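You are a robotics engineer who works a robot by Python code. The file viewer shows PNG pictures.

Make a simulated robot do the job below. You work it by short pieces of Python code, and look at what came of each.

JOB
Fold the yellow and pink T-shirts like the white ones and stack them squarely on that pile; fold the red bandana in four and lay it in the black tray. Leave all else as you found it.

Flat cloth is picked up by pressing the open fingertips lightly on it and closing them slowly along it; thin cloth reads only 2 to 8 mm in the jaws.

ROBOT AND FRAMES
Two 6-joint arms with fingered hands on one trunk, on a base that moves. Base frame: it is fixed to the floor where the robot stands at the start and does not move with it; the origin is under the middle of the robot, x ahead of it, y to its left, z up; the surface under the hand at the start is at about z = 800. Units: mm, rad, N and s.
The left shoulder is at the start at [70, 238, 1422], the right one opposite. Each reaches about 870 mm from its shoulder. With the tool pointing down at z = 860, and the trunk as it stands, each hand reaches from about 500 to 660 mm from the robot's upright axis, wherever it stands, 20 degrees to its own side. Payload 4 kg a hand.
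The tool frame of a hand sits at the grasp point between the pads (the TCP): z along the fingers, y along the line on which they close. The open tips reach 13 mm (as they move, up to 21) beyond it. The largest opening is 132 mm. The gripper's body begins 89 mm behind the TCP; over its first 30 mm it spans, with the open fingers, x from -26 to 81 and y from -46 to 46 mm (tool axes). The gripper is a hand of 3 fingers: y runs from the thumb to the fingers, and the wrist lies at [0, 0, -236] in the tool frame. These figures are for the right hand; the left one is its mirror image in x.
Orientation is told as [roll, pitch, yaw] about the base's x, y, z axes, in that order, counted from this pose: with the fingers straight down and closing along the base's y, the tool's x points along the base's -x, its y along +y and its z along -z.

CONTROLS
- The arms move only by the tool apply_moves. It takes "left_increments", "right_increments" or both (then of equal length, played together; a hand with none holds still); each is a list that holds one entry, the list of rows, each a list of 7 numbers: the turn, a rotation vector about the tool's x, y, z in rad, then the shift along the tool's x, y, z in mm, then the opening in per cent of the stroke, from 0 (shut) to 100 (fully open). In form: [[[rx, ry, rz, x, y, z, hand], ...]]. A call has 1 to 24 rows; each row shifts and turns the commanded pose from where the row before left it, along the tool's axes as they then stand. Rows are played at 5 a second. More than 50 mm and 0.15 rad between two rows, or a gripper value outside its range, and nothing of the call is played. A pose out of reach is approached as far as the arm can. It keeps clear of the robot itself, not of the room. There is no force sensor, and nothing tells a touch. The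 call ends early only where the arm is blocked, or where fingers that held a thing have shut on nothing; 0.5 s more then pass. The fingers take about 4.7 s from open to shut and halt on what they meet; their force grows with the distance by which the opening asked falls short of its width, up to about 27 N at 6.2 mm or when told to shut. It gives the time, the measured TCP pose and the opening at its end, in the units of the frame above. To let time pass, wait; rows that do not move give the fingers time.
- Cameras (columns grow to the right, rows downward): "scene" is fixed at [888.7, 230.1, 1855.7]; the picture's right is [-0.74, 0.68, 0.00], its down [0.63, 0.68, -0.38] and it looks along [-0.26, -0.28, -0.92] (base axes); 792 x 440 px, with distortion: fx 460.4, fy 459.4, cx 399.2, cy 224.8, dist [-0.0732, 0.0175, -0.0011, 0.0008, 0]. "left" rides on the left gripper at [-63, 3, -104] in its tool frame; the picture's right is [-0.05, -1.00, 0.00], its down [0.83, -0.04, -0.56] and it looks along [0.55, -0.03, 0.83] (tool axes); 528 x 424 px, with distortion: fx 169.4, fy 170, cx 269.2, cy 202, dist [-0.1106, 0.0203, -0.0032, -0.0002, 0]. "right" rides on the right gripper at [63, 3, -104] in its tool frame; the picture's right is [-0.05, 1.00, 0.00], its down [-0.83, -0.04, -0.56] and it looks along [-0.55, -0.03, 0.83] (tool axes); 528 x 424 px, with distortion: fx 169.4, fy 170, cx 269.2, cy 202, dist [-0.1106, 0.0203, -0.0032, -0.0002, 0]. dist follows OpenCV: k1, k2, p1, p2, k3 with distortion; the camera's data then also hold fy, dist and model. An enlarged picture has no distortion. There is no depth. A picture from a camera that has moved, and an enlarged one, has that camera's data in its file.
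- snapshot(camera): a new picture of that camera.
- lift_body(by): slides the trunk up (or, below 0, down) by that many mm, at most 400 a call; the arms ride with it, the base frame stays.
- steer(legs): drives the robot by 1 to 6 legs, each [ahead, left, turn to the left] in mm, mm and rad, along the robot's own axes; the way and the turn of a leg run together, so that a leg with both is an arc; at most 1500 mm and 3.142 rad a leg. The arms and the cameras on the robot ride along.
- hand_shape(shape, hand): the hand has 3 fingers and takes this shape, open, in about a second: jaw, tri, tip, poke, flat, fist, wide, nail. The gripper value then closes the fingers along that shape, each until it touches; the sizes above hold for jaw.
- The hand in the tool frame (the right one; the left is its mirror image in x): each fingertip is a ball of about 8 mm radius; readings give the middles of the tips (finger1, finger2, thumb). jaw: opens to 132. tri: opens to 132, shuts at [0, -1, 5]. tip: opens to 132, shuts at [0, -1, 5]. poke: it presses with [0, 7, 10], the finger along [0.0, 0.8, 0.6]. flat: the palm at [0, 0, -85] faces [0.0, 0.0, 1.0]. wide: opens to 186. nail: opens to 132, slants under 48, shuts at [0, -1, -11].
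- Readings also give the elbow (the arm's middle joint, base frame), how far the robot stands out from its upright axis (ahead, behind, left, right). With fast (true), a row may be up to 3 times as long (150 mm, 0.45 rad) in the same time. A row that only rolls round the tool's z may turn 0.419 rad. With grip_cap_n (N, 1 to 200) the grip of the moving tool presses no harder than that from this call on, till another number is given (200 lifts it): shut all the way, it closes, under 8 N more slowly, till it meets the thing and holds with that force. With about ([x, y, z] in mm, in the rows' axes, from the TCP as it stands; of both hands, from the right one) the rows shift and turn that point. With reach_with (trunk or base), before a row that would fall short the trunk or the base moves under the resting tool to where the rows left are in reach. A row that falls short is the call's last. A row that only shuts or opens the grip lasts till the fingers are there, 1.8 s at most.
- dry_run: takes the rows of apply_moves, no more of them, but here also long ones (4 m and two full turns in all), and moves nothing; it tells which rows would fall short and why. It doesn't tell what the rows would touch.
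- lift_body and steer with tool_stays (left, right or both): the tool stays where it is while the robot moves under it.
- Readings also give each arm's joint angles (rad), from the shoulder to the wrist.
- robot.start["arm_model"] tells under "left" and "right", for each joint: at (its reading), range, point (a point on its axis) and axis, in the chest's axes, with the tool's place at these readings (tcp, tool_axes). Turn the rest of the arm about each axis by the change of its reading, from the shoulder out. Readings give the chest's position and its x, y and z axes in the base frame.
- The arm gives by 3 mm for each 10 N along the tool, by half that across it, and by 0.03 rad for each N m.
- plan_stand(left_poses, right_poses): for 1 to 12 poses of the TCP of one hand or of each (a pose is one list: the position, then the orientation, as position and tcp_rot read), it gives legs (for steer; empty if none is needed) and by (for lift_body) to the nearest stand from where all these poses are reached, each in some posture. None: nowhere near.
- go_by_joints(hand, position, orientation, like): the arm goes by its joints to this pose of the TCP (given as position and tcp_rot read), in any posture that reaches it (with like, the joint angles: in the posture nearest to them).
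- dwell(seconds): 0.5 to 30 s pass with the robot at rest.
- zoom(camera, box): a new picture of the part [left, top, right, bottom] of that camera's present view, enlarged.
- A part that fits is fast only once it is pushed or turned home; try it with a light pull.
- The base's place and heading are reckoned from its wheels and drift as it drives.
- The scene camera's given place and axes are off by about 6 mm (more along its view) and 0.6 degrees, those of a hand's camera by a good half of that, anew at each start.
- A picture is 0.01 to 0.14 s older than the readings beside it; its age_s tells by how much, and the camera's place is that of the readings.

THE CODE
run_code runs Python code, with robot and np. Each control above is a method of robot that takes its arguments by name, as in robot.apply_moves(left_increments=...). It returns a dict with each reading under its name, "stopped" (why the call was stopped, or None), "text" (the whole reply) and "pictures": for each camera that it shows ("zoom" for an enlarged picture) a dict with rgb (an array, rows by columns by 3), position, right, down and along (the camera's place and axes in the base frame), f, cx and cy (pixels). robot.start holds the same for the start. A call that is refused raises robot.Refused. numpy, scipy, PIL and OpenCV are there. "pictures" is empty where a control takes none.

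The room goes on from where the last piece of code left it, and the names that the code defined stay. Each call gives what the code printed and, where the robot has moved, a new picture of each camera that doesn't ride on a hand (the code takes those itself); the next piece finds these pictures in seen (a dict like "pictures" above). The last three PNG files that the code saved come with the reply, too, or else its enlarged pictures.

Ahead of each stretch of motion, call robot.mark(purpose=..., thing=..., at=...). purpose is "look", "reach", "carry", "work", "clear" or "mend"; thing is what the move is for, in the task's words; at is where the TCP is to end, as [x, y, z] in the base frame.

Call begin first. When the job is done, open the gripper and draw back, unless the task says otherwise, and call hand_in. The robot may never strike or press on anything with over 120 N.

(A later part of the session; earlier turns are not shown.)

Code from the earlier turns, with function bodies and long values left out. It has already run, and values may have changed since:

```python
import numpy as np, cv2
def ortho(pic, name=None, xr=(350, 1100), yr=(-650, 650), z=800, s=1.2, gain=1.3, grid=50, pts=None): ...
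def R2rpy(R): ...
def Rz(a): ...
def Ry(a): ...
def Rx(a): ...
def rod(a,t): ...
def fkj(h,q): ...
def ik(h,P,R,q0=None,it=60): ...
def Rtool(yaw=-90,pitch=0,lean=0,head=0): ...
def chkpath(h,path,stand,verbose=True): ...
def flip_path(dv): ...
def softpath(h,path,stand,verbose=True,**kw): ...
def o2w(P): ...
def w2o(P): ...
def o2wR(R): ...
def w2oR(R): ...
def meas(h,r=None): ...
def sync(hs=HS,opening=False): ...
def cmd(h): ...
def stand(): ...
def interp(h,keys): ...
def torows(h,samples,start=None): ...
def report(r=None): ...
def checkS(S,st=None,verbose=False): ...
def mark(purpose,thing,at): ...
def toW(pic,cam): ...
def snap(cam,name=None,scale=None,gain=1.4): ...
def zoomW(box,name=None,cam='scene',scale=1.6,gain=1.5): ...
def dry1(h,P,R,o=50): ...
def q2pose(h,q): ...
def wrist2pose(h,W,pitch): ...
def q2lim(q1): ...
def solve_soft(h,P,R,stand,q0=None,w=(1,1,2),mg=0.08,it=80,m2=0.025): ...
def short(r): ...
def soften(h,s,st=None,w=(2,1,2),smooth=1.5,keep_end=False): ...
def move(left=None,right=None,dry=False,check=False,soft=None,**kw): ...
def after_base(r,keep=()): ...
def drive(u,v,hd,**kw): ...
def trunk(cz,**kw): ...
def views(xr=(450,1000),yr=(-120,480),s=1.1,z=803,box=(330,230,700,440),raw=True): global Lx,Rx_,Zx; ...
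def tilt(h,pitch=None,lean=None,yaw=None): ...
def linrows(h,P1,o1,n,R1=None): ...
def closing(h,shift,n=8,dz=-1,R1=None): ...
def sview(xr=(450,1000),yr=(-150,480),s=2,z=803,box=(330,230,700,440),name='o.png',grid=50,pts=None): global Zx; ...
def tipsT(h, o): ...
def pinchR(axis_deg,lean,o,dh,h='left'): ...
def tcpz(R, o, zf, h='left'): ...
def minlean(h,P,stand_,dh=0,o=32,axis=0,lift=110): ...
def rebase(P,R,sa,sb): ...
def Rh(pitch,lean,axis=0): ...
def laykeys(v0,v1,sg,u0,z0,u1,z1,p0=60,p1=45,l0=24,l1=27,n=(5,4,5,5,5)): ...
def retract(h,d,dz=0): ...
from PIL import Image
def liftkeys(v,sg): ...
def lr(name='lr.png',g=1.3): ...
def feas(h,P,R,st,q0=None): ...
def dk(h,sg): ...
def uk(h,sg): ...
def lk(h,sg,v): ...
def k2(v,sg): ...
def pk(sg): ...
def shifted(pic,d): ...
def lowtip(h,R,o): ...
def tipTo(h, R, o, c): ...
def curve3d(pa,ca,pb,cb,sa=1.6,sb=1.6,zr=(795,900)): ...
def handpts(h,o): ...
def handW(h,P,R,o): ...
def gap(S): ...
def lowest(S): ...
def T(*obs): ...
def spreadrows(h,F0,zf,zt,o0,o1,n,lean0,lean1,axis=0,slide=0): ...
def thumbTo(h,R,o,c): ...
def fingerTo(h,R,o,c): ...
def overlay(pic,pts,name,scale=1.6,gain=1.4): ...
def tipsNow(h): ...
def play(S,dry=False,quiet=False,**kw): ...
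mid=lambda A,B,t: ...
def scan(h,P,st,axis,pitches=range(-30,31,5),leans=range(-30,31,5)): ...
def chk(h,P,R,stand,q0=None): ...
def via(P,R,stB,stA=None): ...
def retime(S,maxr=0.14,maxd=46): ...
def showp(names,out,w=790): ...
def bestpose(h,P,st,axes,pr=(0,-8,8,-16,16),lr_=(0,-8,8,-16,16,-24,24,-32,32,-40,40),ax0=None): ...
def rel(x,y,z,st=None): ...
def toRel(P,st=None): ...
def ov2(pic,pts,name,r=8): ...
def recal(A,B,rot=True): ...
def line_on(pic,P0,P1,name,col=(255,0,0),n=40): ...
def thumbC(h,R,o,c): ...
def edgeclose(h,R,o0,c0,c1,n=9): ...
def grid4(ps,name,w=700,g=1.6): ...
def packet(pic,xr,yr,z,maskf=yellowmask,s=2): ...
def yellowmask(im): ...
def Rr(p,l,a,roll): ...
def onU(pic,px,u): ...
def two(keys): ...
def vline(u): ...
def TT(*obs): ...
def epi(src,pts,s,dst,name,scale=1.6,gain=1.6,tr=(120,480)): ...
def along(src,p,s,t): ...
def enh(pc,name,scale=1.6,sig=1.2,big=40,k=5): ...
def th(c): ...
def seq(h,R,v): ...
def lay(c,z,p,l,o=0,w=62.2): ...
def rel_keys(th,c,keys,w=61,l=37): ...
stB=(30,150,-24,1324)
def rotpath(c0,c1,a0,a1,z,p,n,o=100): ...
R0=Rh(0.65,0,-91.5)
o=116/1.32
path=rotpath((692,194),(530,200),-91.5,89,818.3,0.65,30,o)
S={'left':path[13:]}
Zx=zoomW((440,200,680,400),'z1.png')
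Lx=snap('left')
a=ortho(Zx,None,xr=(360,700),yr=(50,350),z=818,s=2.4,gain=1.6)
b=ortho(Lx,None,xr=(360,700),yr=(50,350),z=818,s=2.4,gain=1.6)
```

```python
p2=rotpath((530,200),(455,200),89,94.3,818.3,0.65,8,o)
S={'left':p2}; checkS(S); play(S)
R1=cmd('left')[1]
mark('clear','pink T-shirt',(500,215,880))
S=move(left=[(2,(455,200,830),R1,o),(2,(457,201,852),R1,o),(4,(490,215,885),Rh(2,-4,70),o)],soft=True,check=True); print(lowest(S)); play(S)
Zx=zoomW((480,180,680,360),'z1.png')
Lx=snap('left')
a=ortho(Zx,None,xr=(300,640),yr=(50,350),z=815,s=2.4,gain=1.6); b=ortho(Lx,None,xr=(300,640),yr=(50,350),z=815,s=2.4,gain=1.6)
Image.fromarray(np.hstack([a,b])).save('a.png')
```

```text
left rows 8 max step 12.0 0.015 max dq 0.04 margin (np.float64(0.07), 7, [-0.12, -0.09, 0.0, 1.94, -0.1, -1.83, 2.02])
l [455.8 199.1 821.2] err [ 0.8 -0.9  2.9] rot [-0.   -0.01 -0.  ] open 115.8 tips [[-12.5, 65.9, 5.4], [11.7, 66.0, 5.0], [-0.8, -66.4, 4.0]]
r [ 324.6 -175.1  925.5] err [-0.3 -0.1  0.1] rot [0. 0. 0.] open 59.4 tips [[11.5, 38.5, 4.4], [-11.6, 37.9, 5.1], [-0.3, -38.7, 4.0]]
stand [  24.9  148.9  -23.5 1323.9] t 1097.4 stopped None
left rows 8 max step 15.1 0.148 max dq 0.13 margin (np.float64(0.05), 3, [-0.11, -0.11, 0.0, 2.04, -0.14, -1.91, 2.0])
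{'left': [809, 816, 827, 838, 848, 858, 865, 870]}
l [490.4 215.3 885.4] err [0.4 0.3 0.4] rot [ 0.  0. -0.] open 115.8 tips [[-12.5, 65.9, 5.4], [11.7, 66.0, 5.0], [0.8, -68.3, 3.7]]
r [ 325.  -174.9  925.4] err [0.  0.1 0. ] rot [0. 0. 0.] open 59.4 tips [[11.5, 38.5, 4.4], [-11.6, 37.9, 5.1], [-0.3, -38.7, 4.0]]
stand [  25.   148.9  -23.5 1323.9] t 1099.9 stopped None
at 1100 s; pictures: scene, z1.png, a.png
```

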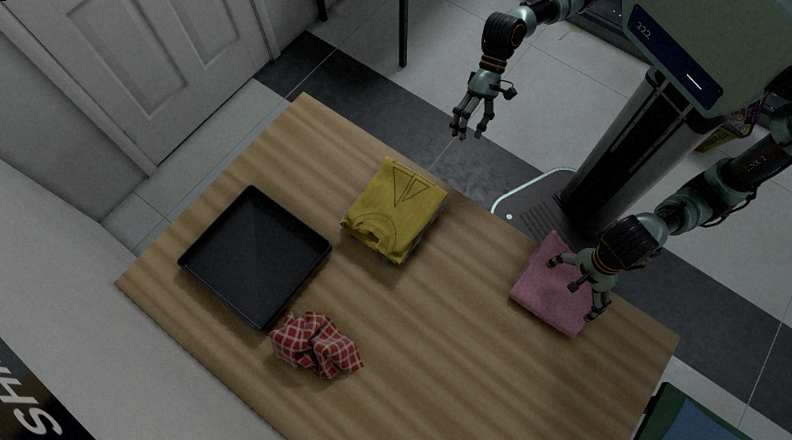

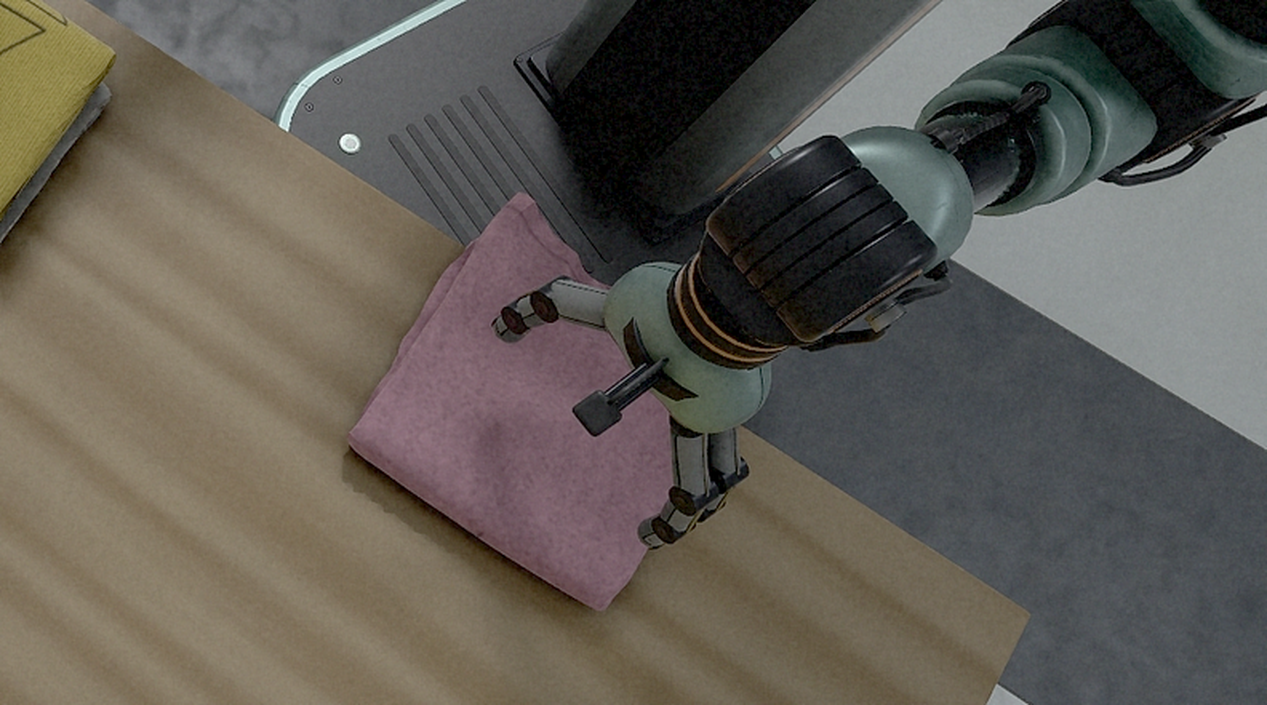

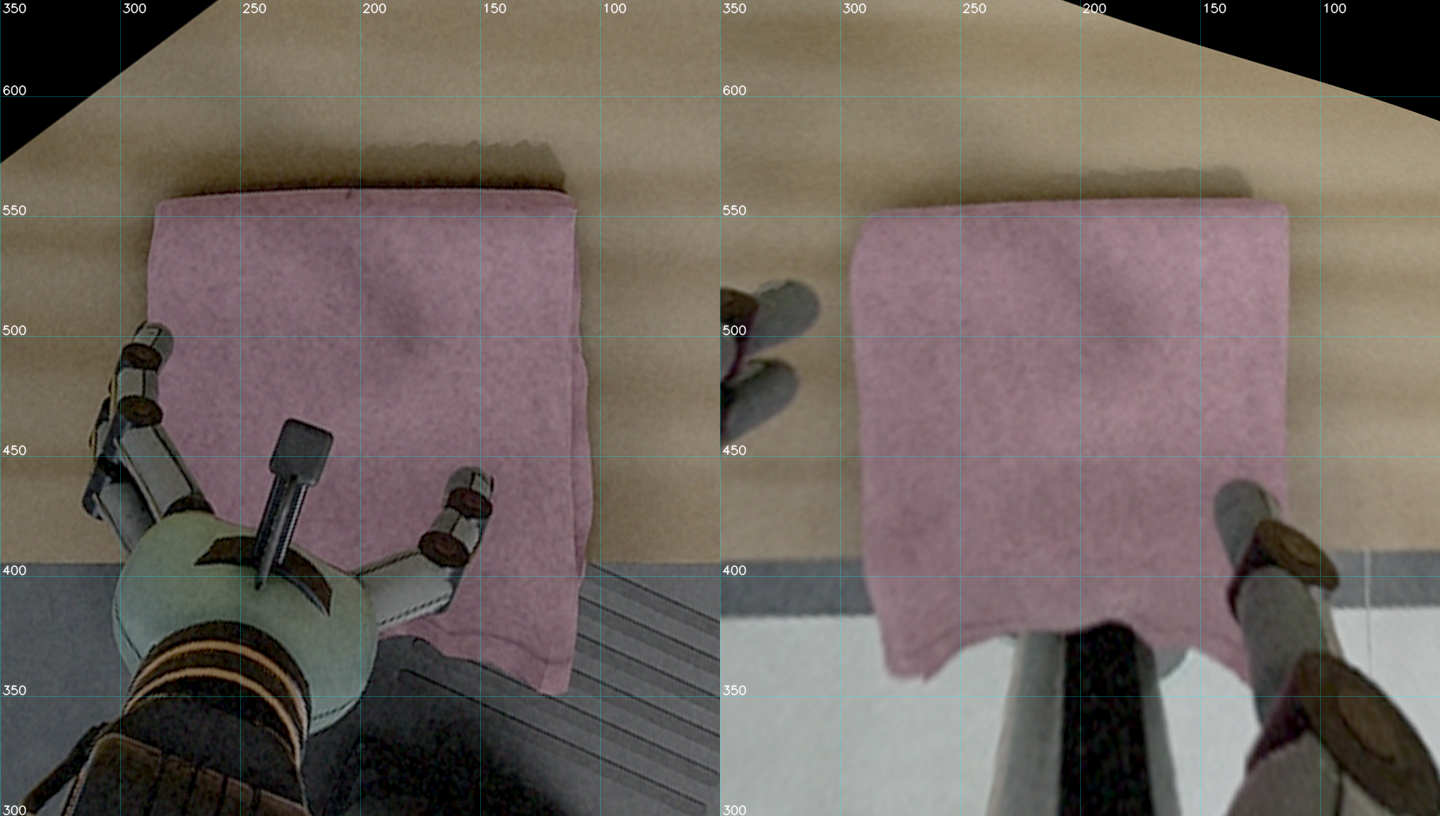

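```python
c=202; stB=(-55,c,0,1324)
RL=Rh(68,-37,0); RR=Rh(68,37,0)
PLv,RLv=via((305,c+66,900),RL,stB); PRv,RRv=via((305,c-66,900),RR,stB)
PLm,RLm=via((368,c+160,900),Rh(36,-20,35),stB)
print(PLv,PRv,PLm)
mark('reach','pink T-shirt',(388,c+63,805))
S=move(left=[(7,PLm,RLm,90/1.32),(7,PLv,RLv,76/1.32)],right=[(14,PRv,RRv,76/1.32)],soft=True,check=True)
print(gap(S),lowest(S)); play(S)
drive(*stB[:3])
S=move(left=[(6,(300,c+63,795),RL,80/1.32)],right=[(6,(300,c-63,795),RR,80/1.32)],soft=True,check=True)
print(gap(S)); play(S)
Lx=snap('left');Rx_=snap('right')
Zx=zoomW((490,200,650,340),None); overlay(Zx,list(tipsNow('left'))+list(tipsNow('right')),'z3.png')
ZL=zoomW((200,60,320,250),'z1.png',cam='left',gain=1.6)
ZR=zoomW((230,60,350,250),'z2.png',cam='right',gain=1.6)
print(tipsNow('left'),tipsNow('right'))
```

```text
[381.42  65.71 900.  ] [328.74 -55.32 900.  ] [476.71 126.75 900.  ]
left rows 14 max step 20.9 0.255 max dq 0.29 margin (np.float64(-0.04), 3, [-0.37, -0.2, 0.0, 2.28, -0.08, -1.36, 0.82])
right rows 14 max step 11.6 0.053 max dq 0.14 margin (np.float64(0.03), 12, [-0.71, -0.13, 0.0, 2.09, 1.22, -0.74, -1.26])
[305, 293, 281, 272, 263, 240, 221, 203, 187, 169, 148, 122, 102, 91] {'left': [870, 870, 869, 866, 864, 861, 859, 856, 853, 851, 849, 848, 845, 844], 'right': [888, 886, 883, 880, 876, 872, 868, 864, 860, 857, 853, 849, 846, 843]}
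DRY: ["left hand would fall short: row 4, 5, 6, 7, 8, 9, 10, 11, 12, 13, 14, 15, 16, 17, 18 (row 4: the arm would meet the robot's body; short by 4.0 mm and 0.052 rad; another posture of the arm reaches the last pose; with reach_with the robot looks for a place from which the rows are in reach)"]
Traceback (most recent call last):
  File "code419", line 8, in <module>
    print(gap(S),lowest(S)); play(S)
                             ~~~~^^^
  File "code185", line 14, in play
    def play(S,dry=False,quiet=False,**kw): return _play(S if kw.get('fast') else retime(S),dry,quiet,**kw)
                                                   ~~~~~^^^^^^^^^^^^^^^^^^^^^^^^^^^^^^^^^^^^^^^^^^^^^^^^^^^
  File "code16", line 11, in play
    if not dry: raise RuntimeError('not played')
                ^^^^^^^^^^^^^^^^^^^^^^^^^^^^^^^^
RuntimeError: not played
at 1100 s; pictures: scene
```

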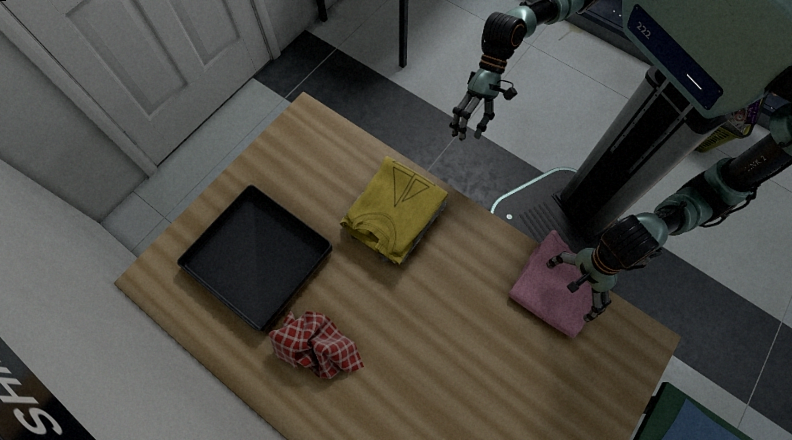

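```python
PLm,RLm=via((375,c+185,902),Rh(22,-28,22),stB)
S=move(left=[(7,PLm,RLm,90/1.32),(8,PLv,RLv,76/1.32)],right=[(15,PRv,RRv,76/1.32)],soft=True,check=True)
print(gap(S),lowest(S)); play(S)
drive(*stB[:3])
S=move(left=[(6,(300,c+63,795),RL,80/1.32)],right=[(6,(300,c-63,795),RR,80/1.32)],soft=True,check=True)
print(gap(S)); play(S)
Lx=snap('left');Rx_=snap('right')
Zx=zoomW((490,200,650,340),None); overlay(Zx,list(tipsNow('left'))+list(tipsNow('right')),'z3.png')
ZL=zoomW((190,60,330,250),'z1.png',cam='left',gain=1.6)
ZR=zoomW((220,60,360,250),'z2.png',cam='right',gain=1.6)
print(tipsNow('left'),tipsNow('right'))
```

```text
left rows 15 max step 22.9 0.261 max dq 0.3 margin (np.float64(0.03), 14, [-0.71, -0.13, 0.0, 2.07, 1.26, -0.75, -1.31])
right rows 15 max step 10.8 0.049 max dq 0.13 margin (np.float64(0.03), 13, [-0.71, -0.13, 0.0, 2.09, 1.22, -0.75, -1.27])
[308, 302, 297, 295, 287, 271, 256, 239, 220, 200, 178, 148, 122, 102, 91] {'left': [871, 873, 874, 874, 873, 872, 870, 866, 862, 858, 854, 851, 849, 846, 844], 'right': [889, 886, 884, 880, 877, 873, 870, 866, 863, 859, 856, 853, 849, 846, 843]}
l [381.7  65.5 900.1] err [ 0.3 -0.2  0.1] rot [ 0. -0.  0.] open 76.4 tips [[-12.1, 46.0, 5.2], [11.8, 46.8, 5.0], [0.6, -46.7, 4.3]]
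r [327.7 -54.7 900.5] err [-1.   0.6  0.5] rot [-0.  0. -0.] open 75.1 tips [[11.9, 44.9, 4.5], [-12.2, 46.3, 5.2], [0.1, -47.0, 3.4]]
stand [  24.9  148.9  -23.5 1323.9] t 1104.6 stopped None
l [306.1 268.9 900.2] err [0. 0. 0.] rot [0. 0. 0.] open 76.4 tips [[-12.1, 46.0, 5.2], [11.8, 46.8, 5.0], [0.6, -46.7, 4.3]]
r [305.1 137.2 900.7] err [0. 0. 0.] rot [0. 0. 0.] open 75.1 tips [[11.9, 44.9, 4.5], [-12.2, 46.3, 5.2], [0.1, -47.0, 3.4]]
stand [ -56.4  203.3    0.3 1323.9] t 1106.7 stopped None
left rows 6 max step 22.8 0.005 max dq 0.1 margin (np.float64(0.03), 0, [-0.69, -0.13, 0.0, 2.03, 1.28, -0.74, -1.35])
right rows 6 max step 22.9 0.006 max dq 0.1 margin (np.float64(0.04), 0, [-0.69, -0.12, 0.0, 2.03, 1.29, -0.73, -1.35])
[90, 89, 88, 86, 85, 85]
l [300.9 264.6 794.9] err [ 0.9 -0.4 -0.1] rot [-0.  0. -0.] open 79.1 tips [[-12.4, 47.3, 5.6], [12.0, 47.8, 5.1], [-0.2, -49.6, 3.8]]
r [302.  139.  794.4] err [ 2.   0.  -0.6] rot [-0.  0.  0.] open 78.8 tips [[12.1, 48.6, 5.3], [-11.6, 47.0, 5.1], [-0.6, -49.2, 4.3]]
stand [ -56.5  203.3    0.3 1323.9] t 1109.1 stopped None
[[315.99 251.49 839.87]
 [329.45 271.24 834.88]
 [284.9  262.07 747.88]] [[317.59 151.93 840.53]
 [330.04 132.88 833.73]
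 [286.94 141.11 747.42]]
at 1109 s; pictures: scene, z3.png, z1.png, z2.png
```

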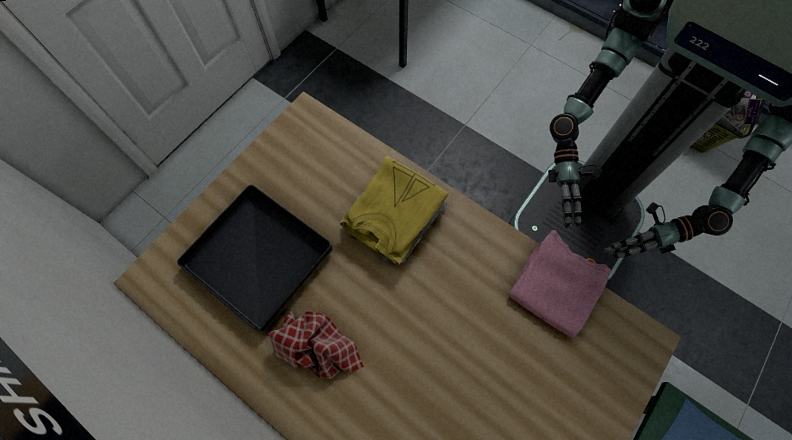

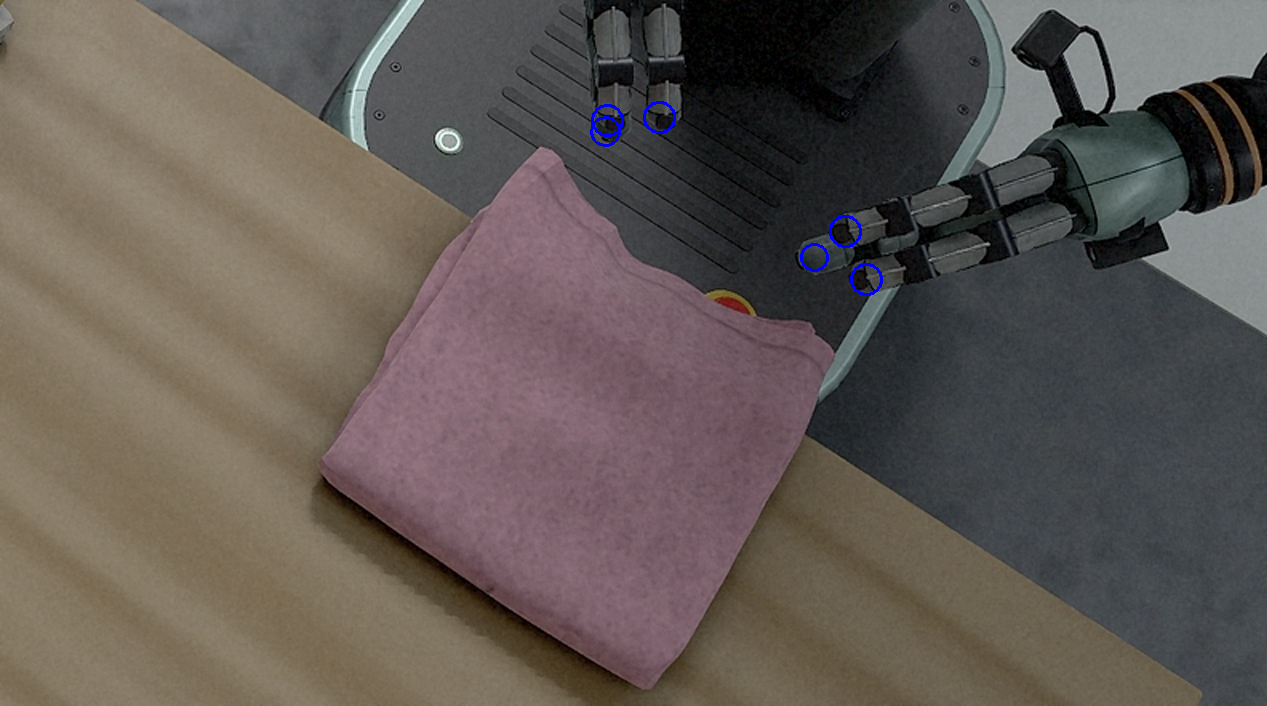

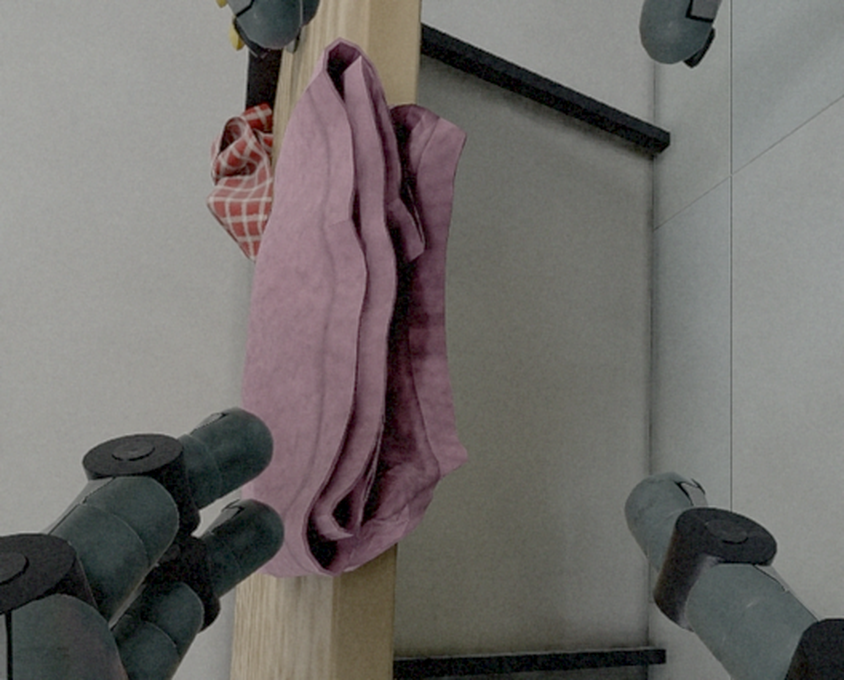

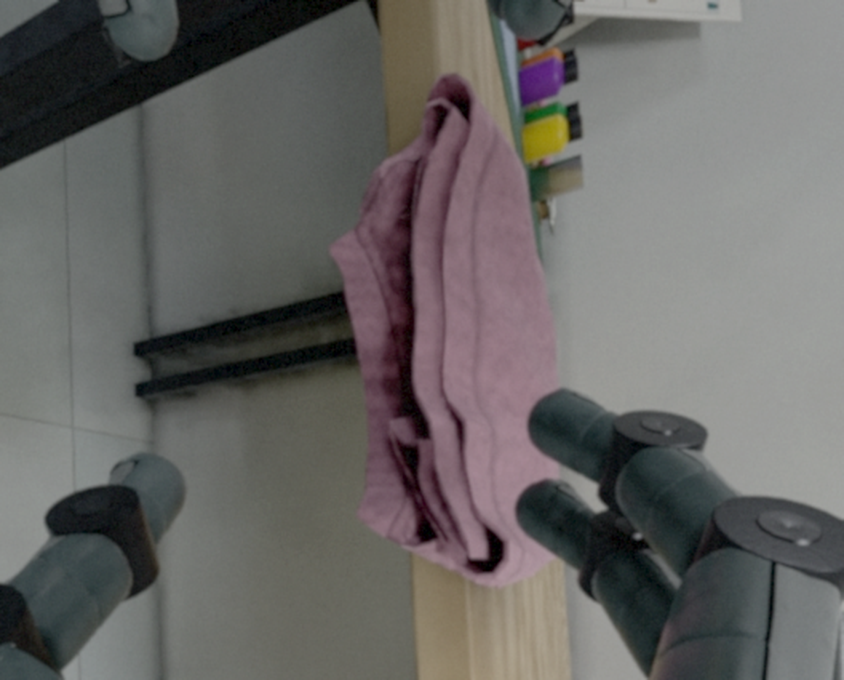

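```python
T((ZL,(466,135)),(ZR,(358,515))); T((ZL,(468,460)),(ZR,(330,250)))
T((ZL,(340,40)),(ZR,(490,582))); T((ZL,(335,573)),(ZR,(450,75))); T((ZL,(410,535)),(ZR,(378,165)))
a=ortho(Zx,'a.png',xr=(310,600),yr=(70,330),z=812,s=3,gain=1.6)
```

```text
[358. 137. 773.] [[-3.2, -0.2], [-3.3, 0.1]]
[384. 243. 756.] [[-2.9, -0.1], [-2.8, 0.0]]
[366. 114. 814.] [[-0.8, -0.2], [-0.9, 0.0]]
[374. 286. 807.] [[-5.3, -0.3], [-5.0, 0.9]]
[386. 272. 777.] [[-2.7, -0.1], [-2.6, 0.2]]
at 1109 s; pictures: a.png
```

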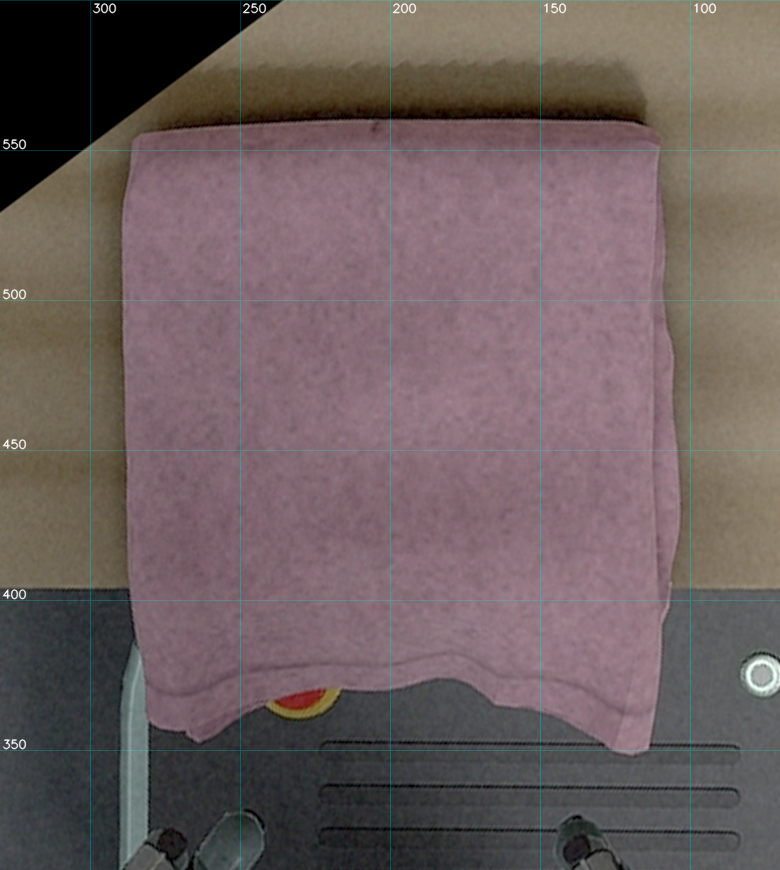

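```python
c=201
def seq(h,R,v):
    k=[(4,thumbC(h,R,100,(335,v,738)),R,100/1.32),(6,thumbC(h,R,100,(401,v,739)),R,100/1.32)]
    s=interp(h,k)
    pts=[(402,745,95),(402,751,89),(401,757,83),(398,763,76),(394,768,69),(391,773,62),(389,778,55),(388,782,48),(388,786,41),(388,789,34),(388,791,27),(388,792.5,20),(388,793.5,13),(388,794,6),(388,794,0)]
    s2=[(thumbC(h,R,o,(u,v,z)),R,o/1.32) for u,z,o in pts]
    return s,s2+[s2[-1]]*2
sl,sl2=seq('left',RL,c+62); sr,sr2=seq('right',RR,c-62)
for P,R,o in sl[-1:]+sl2[:-2:2]:
    print(np.round(P+tipsT('left',o*1.32)@R.T)[:,[0,2]].tolist())
S={'left':sl,'right':sr}; checkS(S); print(gap(S))
mark('reach','pink T-shirt',sl2[-1][0])
play(S)
Lx=snap('left');Rx_=snap('right');lr()
```

```text
[[453.0, 844.0], [439.0, 850.0], [401.0, 739.0]]
[[452.0, 846.0], [438.0, 851.0], [402.0, 745.0]]
[[446.0, 846.0], [433.0, 852.0], [401.0, 757.0]]
[[434.0, 844.0], [421.0, 850.0], [394.0, 768.0]]
[[424.0, 842.0], [410.0, 847.0], [389.0, 778.0]]
[[417.0, 837.0], [404.0, 842.0], [388.0, 786.0]]
[[412.0, 829.0], [399.0, 834.0], [388.0, 791.0]]
[[407.0, 818.0], [394.0, 823.0], [388.0, 794.0]]
[[402.0, 807.0], [389.0, 812.0], [388.0, 794.0]]
left rows 10 max step 16.2 0.0 max dq 0.04 margin (np.float64(0.05), 0, [-0.56, -0.11, 0.0, 1.64, 1.59, -0.66, -1.73])
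right rows 10 max step 16.2 0.0 max dq 0.04 margin (np.float64(0.07), 0, [-0.56, -0.09, 0.0, 1.65, 1.61, -0.65, -1.74])
[85, 86, 87, 87, 87, 87, 87, 87, 87, 87]
l [420.5 264.8 794.8] err [ 0.1 -0.3  0.3] rot [-0.  0. -0.] open 98.3 tips [[-12.1, 58.2, 5.7], [12.0, 57.9, 5.0], [-0.5, -59.2, 5.2]]
r [422.1 137.  793.3] err [ 1.8  0.2 -1.2] rot [ 0.  0. -0.] open 96.7 tips [[11.6, 57.0, 5.3], [-12.4, 58.0, 4.8], [0.1, -58.6, 3.1]]
stand [ -56.5  203.3    0.3 1323.9] t 1112.1 stopped None
at 1112 s; pictures: scene, lr.png
```

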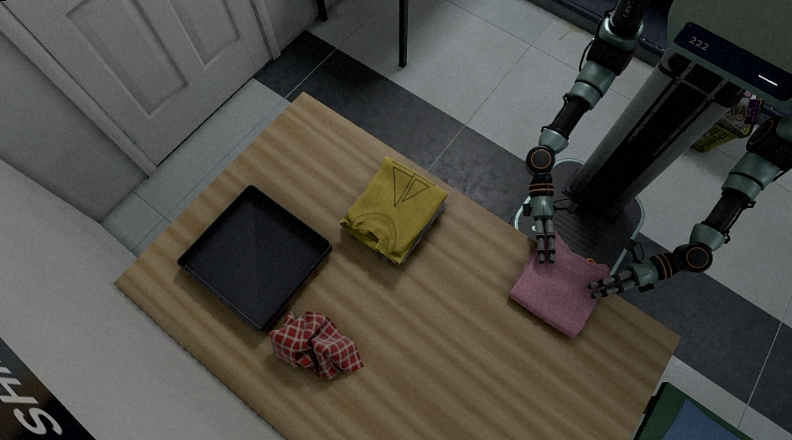

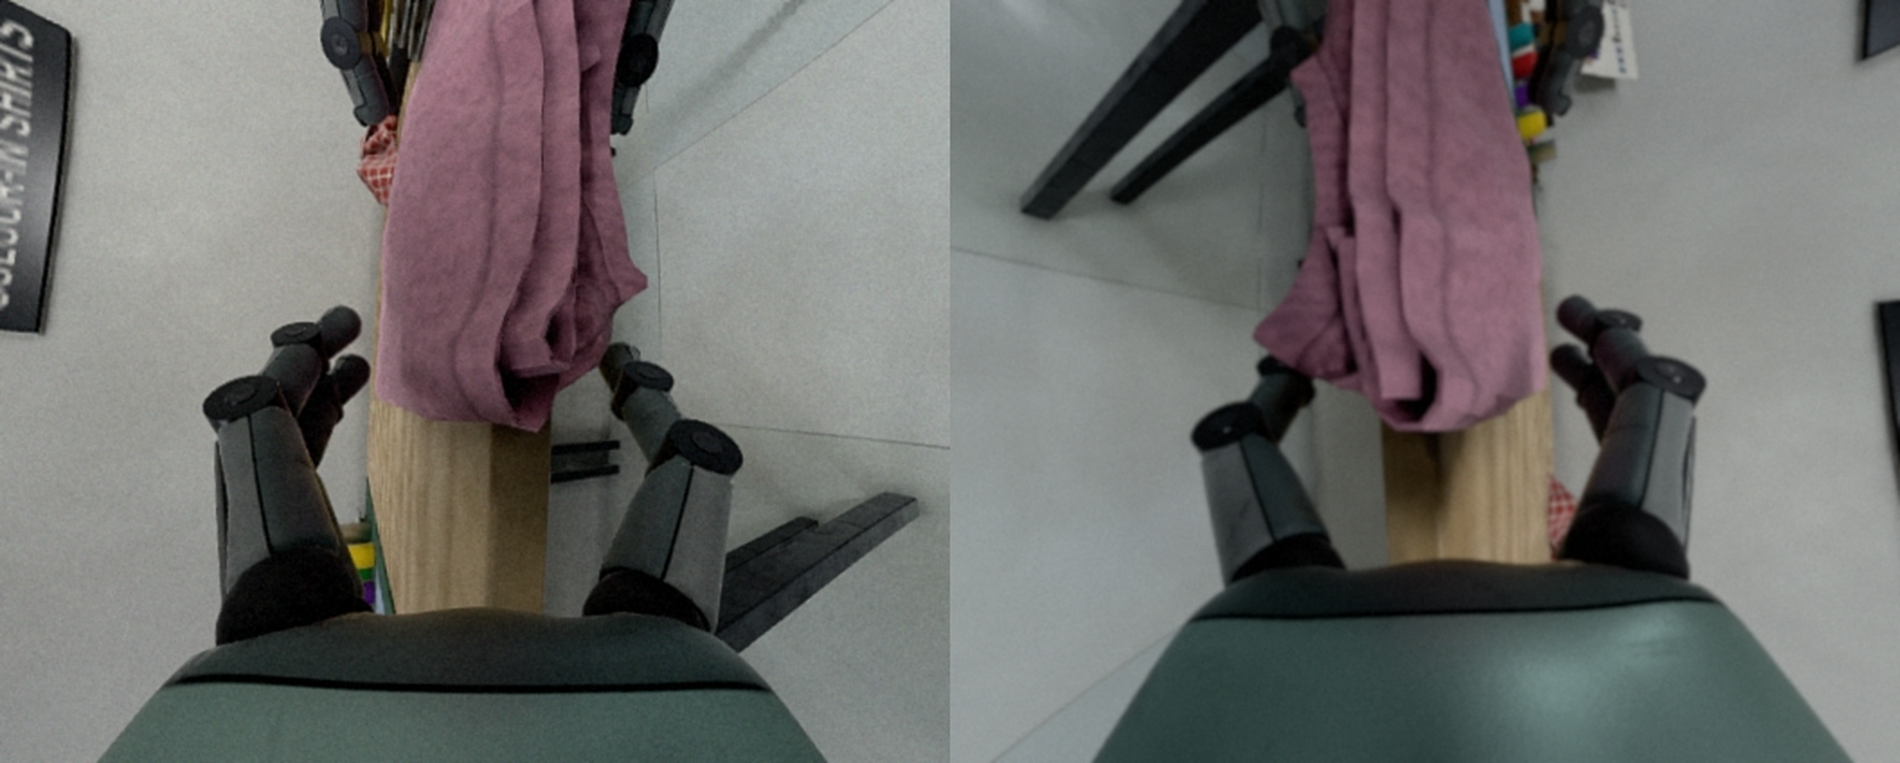

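```python
play({'left':sl2,'right':sr2})
Lx=snap('left');Rx_=snap('right');lr()
Zx=zoomW((490,200,650,340),'z1.png')
a=ortho(Zx,'a.png',xr=(310,600),yr=(70,330),z=812,s=3,gain=1.6)
```

```text
l [388.8 264.7 805.6] err [ 0.2 -0.5  2.5] rot [-0.01 -0.   -0.  ] open 37.8 tips [[-12.2, 7.8, 6.8], [12.7, 14.5, 6.9], [-0.2, -48.2, 4.3]]
r [390.2 136.8 804.7] err [ 1.6 -0.1  1.6] rot [ 0.  0. -0.] open 0.8 tips [[12.5, 10.8, 7.0], [-12.0, 16.2, 6.0], [-0.4, -6.8, 3.8]]
stand [ -56.5  203.3    0.3 1324.1] t 1116.0 stopped None
at 1117 s; pictures: scene, lr.png, z1.png, a.png
```

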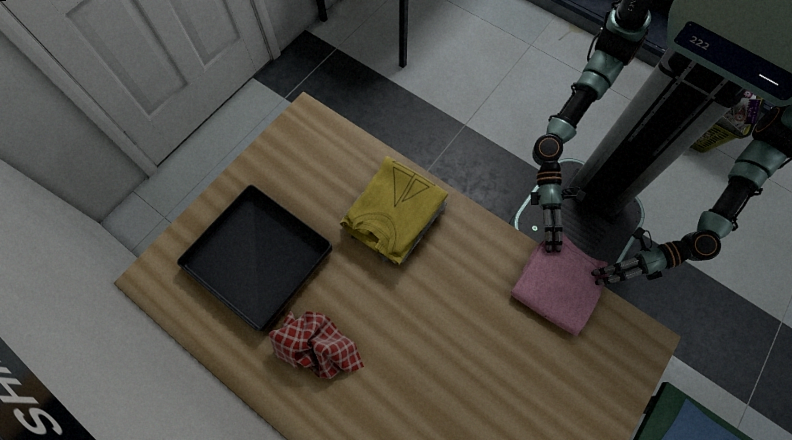

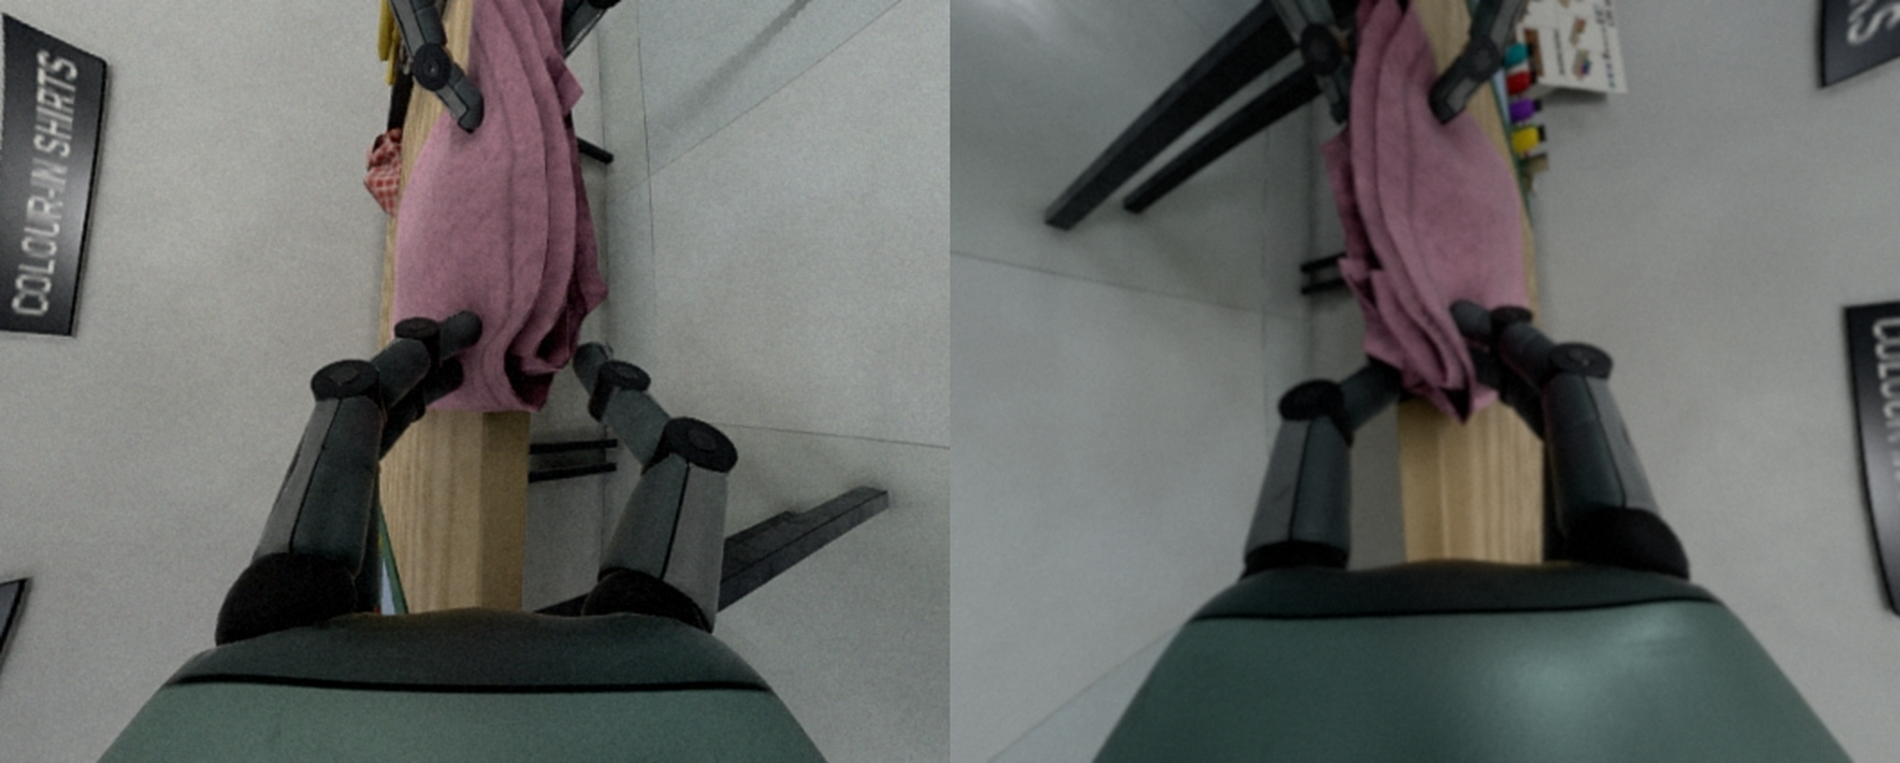

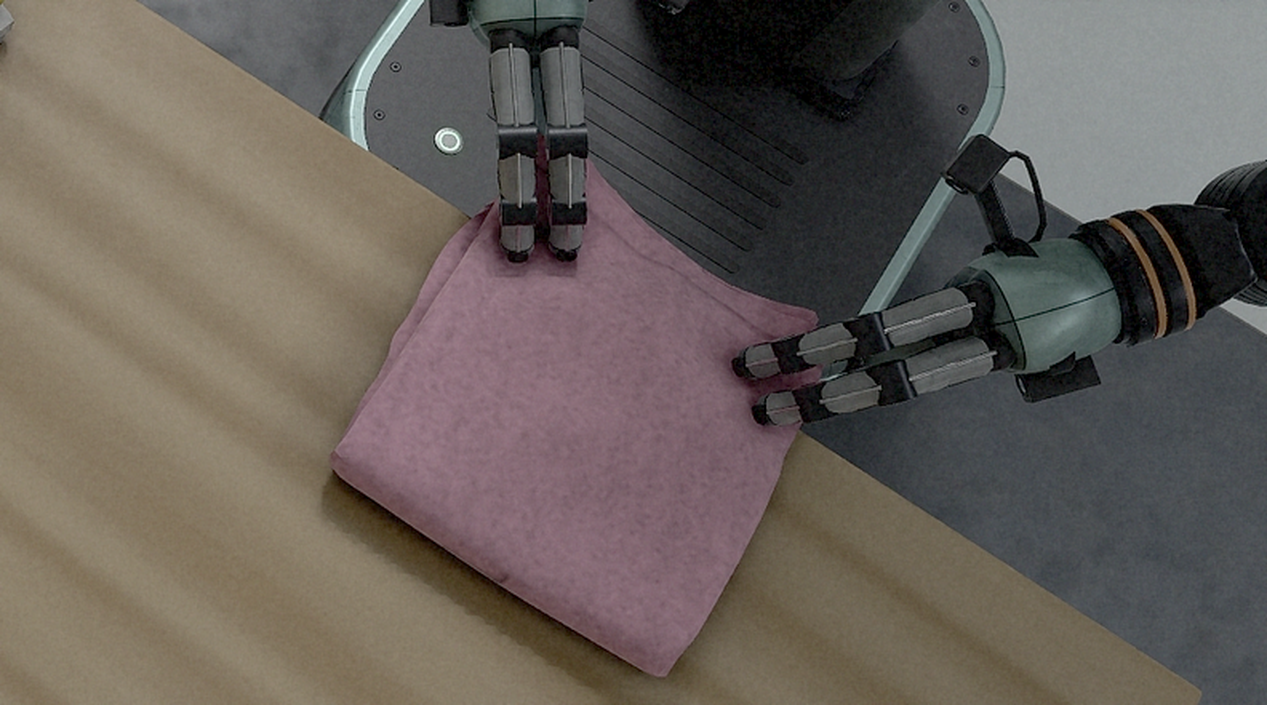

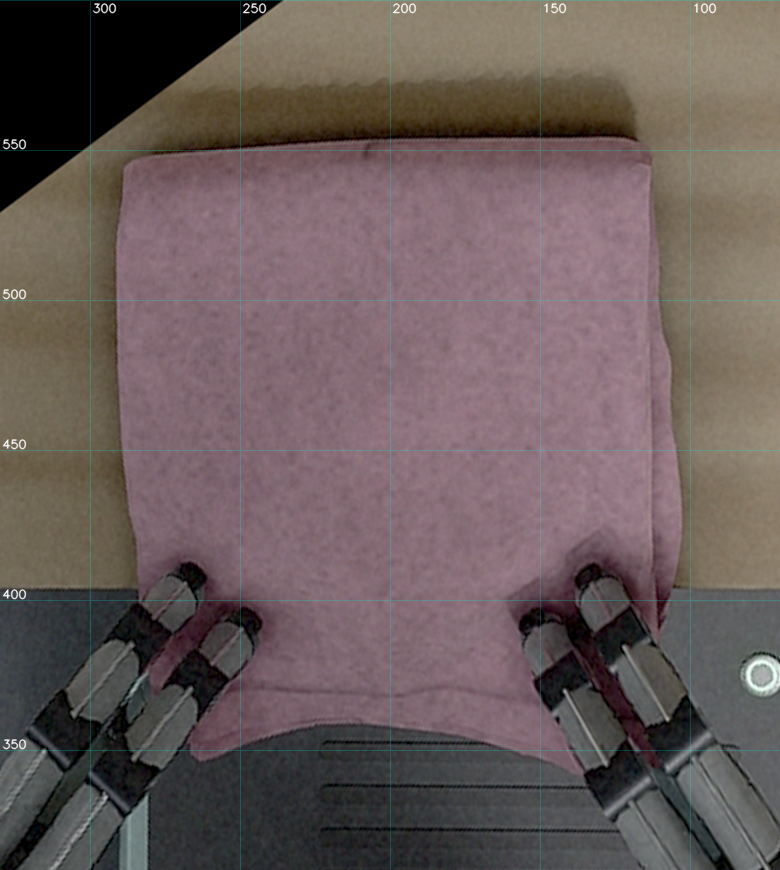

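```python
h='left'; v=c+61
mark('mend','pink T-shirt',sl2[-1][0])
print(tipsNow('left'))
k=[(4,thumbC(h,RL,96,(380,v,745)),RL,96/1.32),(4,thumbC(h,RL,98,(397,v,742)),RL,98/1.32)]
s=interp(h,k)
S={'left':s}; checkS(S); play(S)
ZL=zoomW((220,100,380,260),'z1.png',cam='left',gain=1.8)
ZR=zoomW((170,0,330,160),'z2.png',cam='right',gain=1.8)
print(tipsNow('left'))
```

```text
[[389.9  250.89 813.62]
 [406.39 270.71 814.13]
 [373.93 261.71 759.64]]
left rows 8 max step 5.4 0.0 max dq 0.02 margin (np.float64(0.06), 0, [-0.35, -0.1, 0.0, 1.55, 1.45, -0.65, -1.54])
l [416.3 263.1 796.3] err [ 0.3 -1.  -0.3] rot [-0.  0. -0.] open 96.4 tips [[-13.0, 55.1, 5.6], [12.2, 56.4, 4.7], [0.3, -58.3, 3.8]]
r [390.2 136.8 805.1] err [ 1.6 -0.1  2. ] rot [ 0. -0. -0.] open 1.1 tips [[11.9, 11.1, 6.0], [-12.0, 16.2, 6.0], [-0.4, -6.8, 3.8]]
stand [ -56.5  203.3    0.3 1324. ] t 1119.9 stopped None
[[433.94 249.53 848.63]
 [447.85 270.15 844.31]
 [397.23 260.94 741.11]]
at 1120 s; pictures: scene, z1.png, z2.png
```

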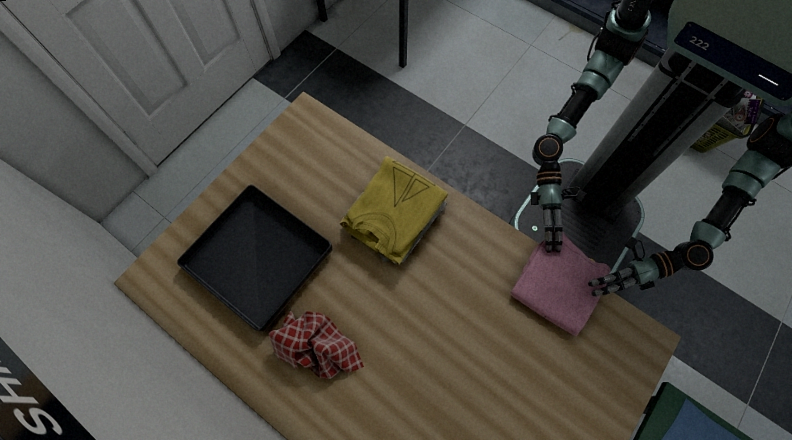

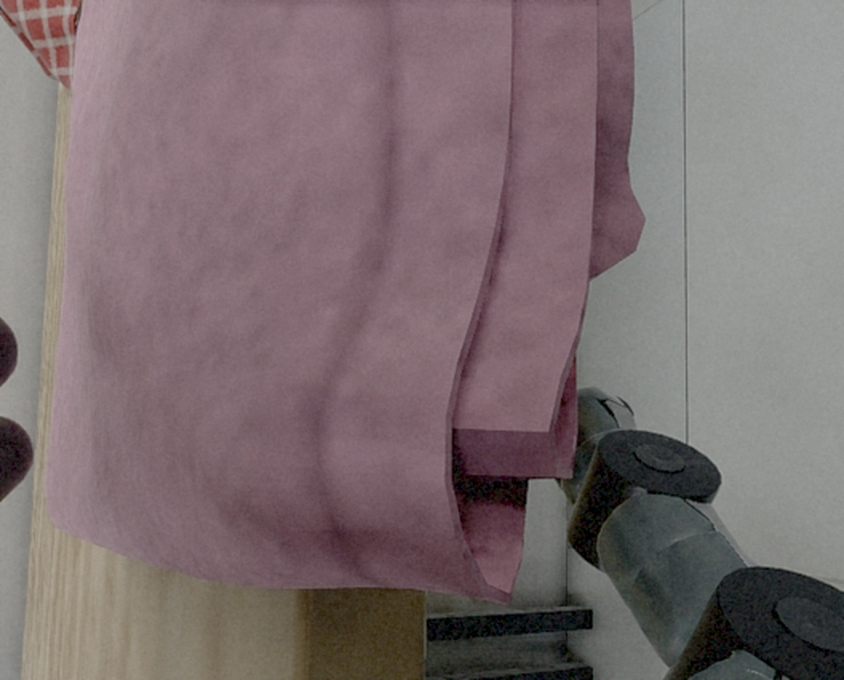

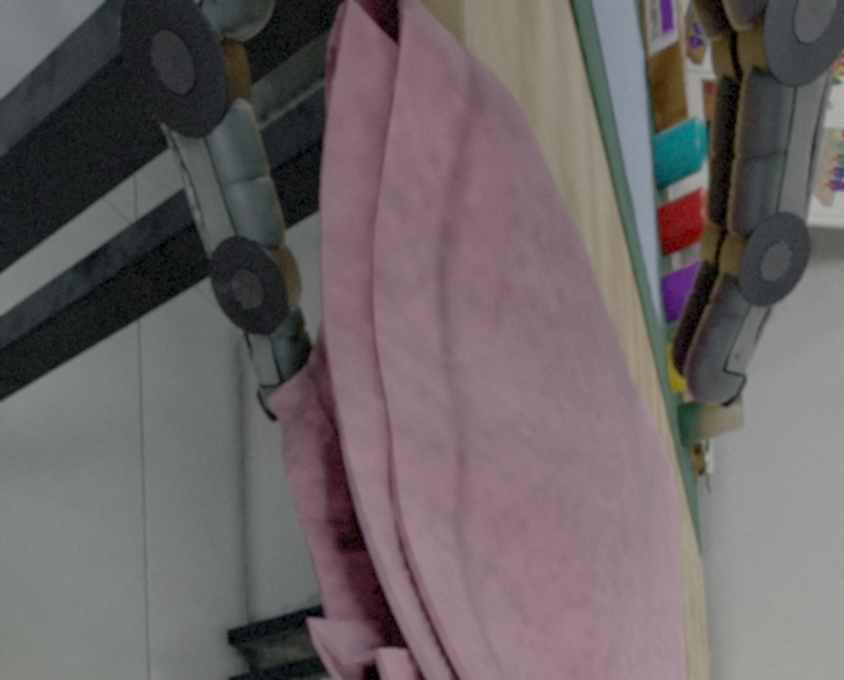

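```python
pts=[(397,749,96),(396,756,93),(393,762,90),(390,768,86),(387,774,81),(386,780,75),(386,784,68),(386,787,61),(386,789,54),(386,790,47),(386,791,40),(386.5,792,33),(387,792.5,26),(387,793,19),(387.5,793.5,12),(387.5,794,6),(387.5,794,0)]
s2=[(thumbC(h,RL,o,(u,v,z)),RL,o/1.32) for u,z,o in pts]; s2+= [s2[-1]]*2
mark('reach','pink T-shirt',s2[-1][0])
play({'left':s2})
Lx=snap('left');Rx_=snap('right');lr()
print(tipsNow('left'),tipsNow('right'))
```

```text
l [388.1 263.4 805. ] err [-0.  -0.8  1.9] rot [-0. -0. -0.] open 0.0 tips [[-12.7, 11.8, 7.1], [11.7, 14.8, 7.5], [0.3, -8.6, 4.0]]
r [390.  136.7 805.4] err [ 1.4 -0.2  2.3] rot [ 0. -0. -0.] open 1.1 tips [[11.9, 11.1, 6.0], [-12.0, 16.2, 6.0], [-0.4, -6.8, 3.8]]
stand [ -56.5  203.3    0.3 1324. ] t 1124.2 stopped None
[[390.61 249.04 816.74]
 [405.71 268.22 813.84]
 [387.99 261.21 795.77]] [[391.99 149.74 816.64]
 [407.2  130.63 815.95]
 [390.56 138.68 797.88]]
at 1124 s; pictures: scene, lr.png
```

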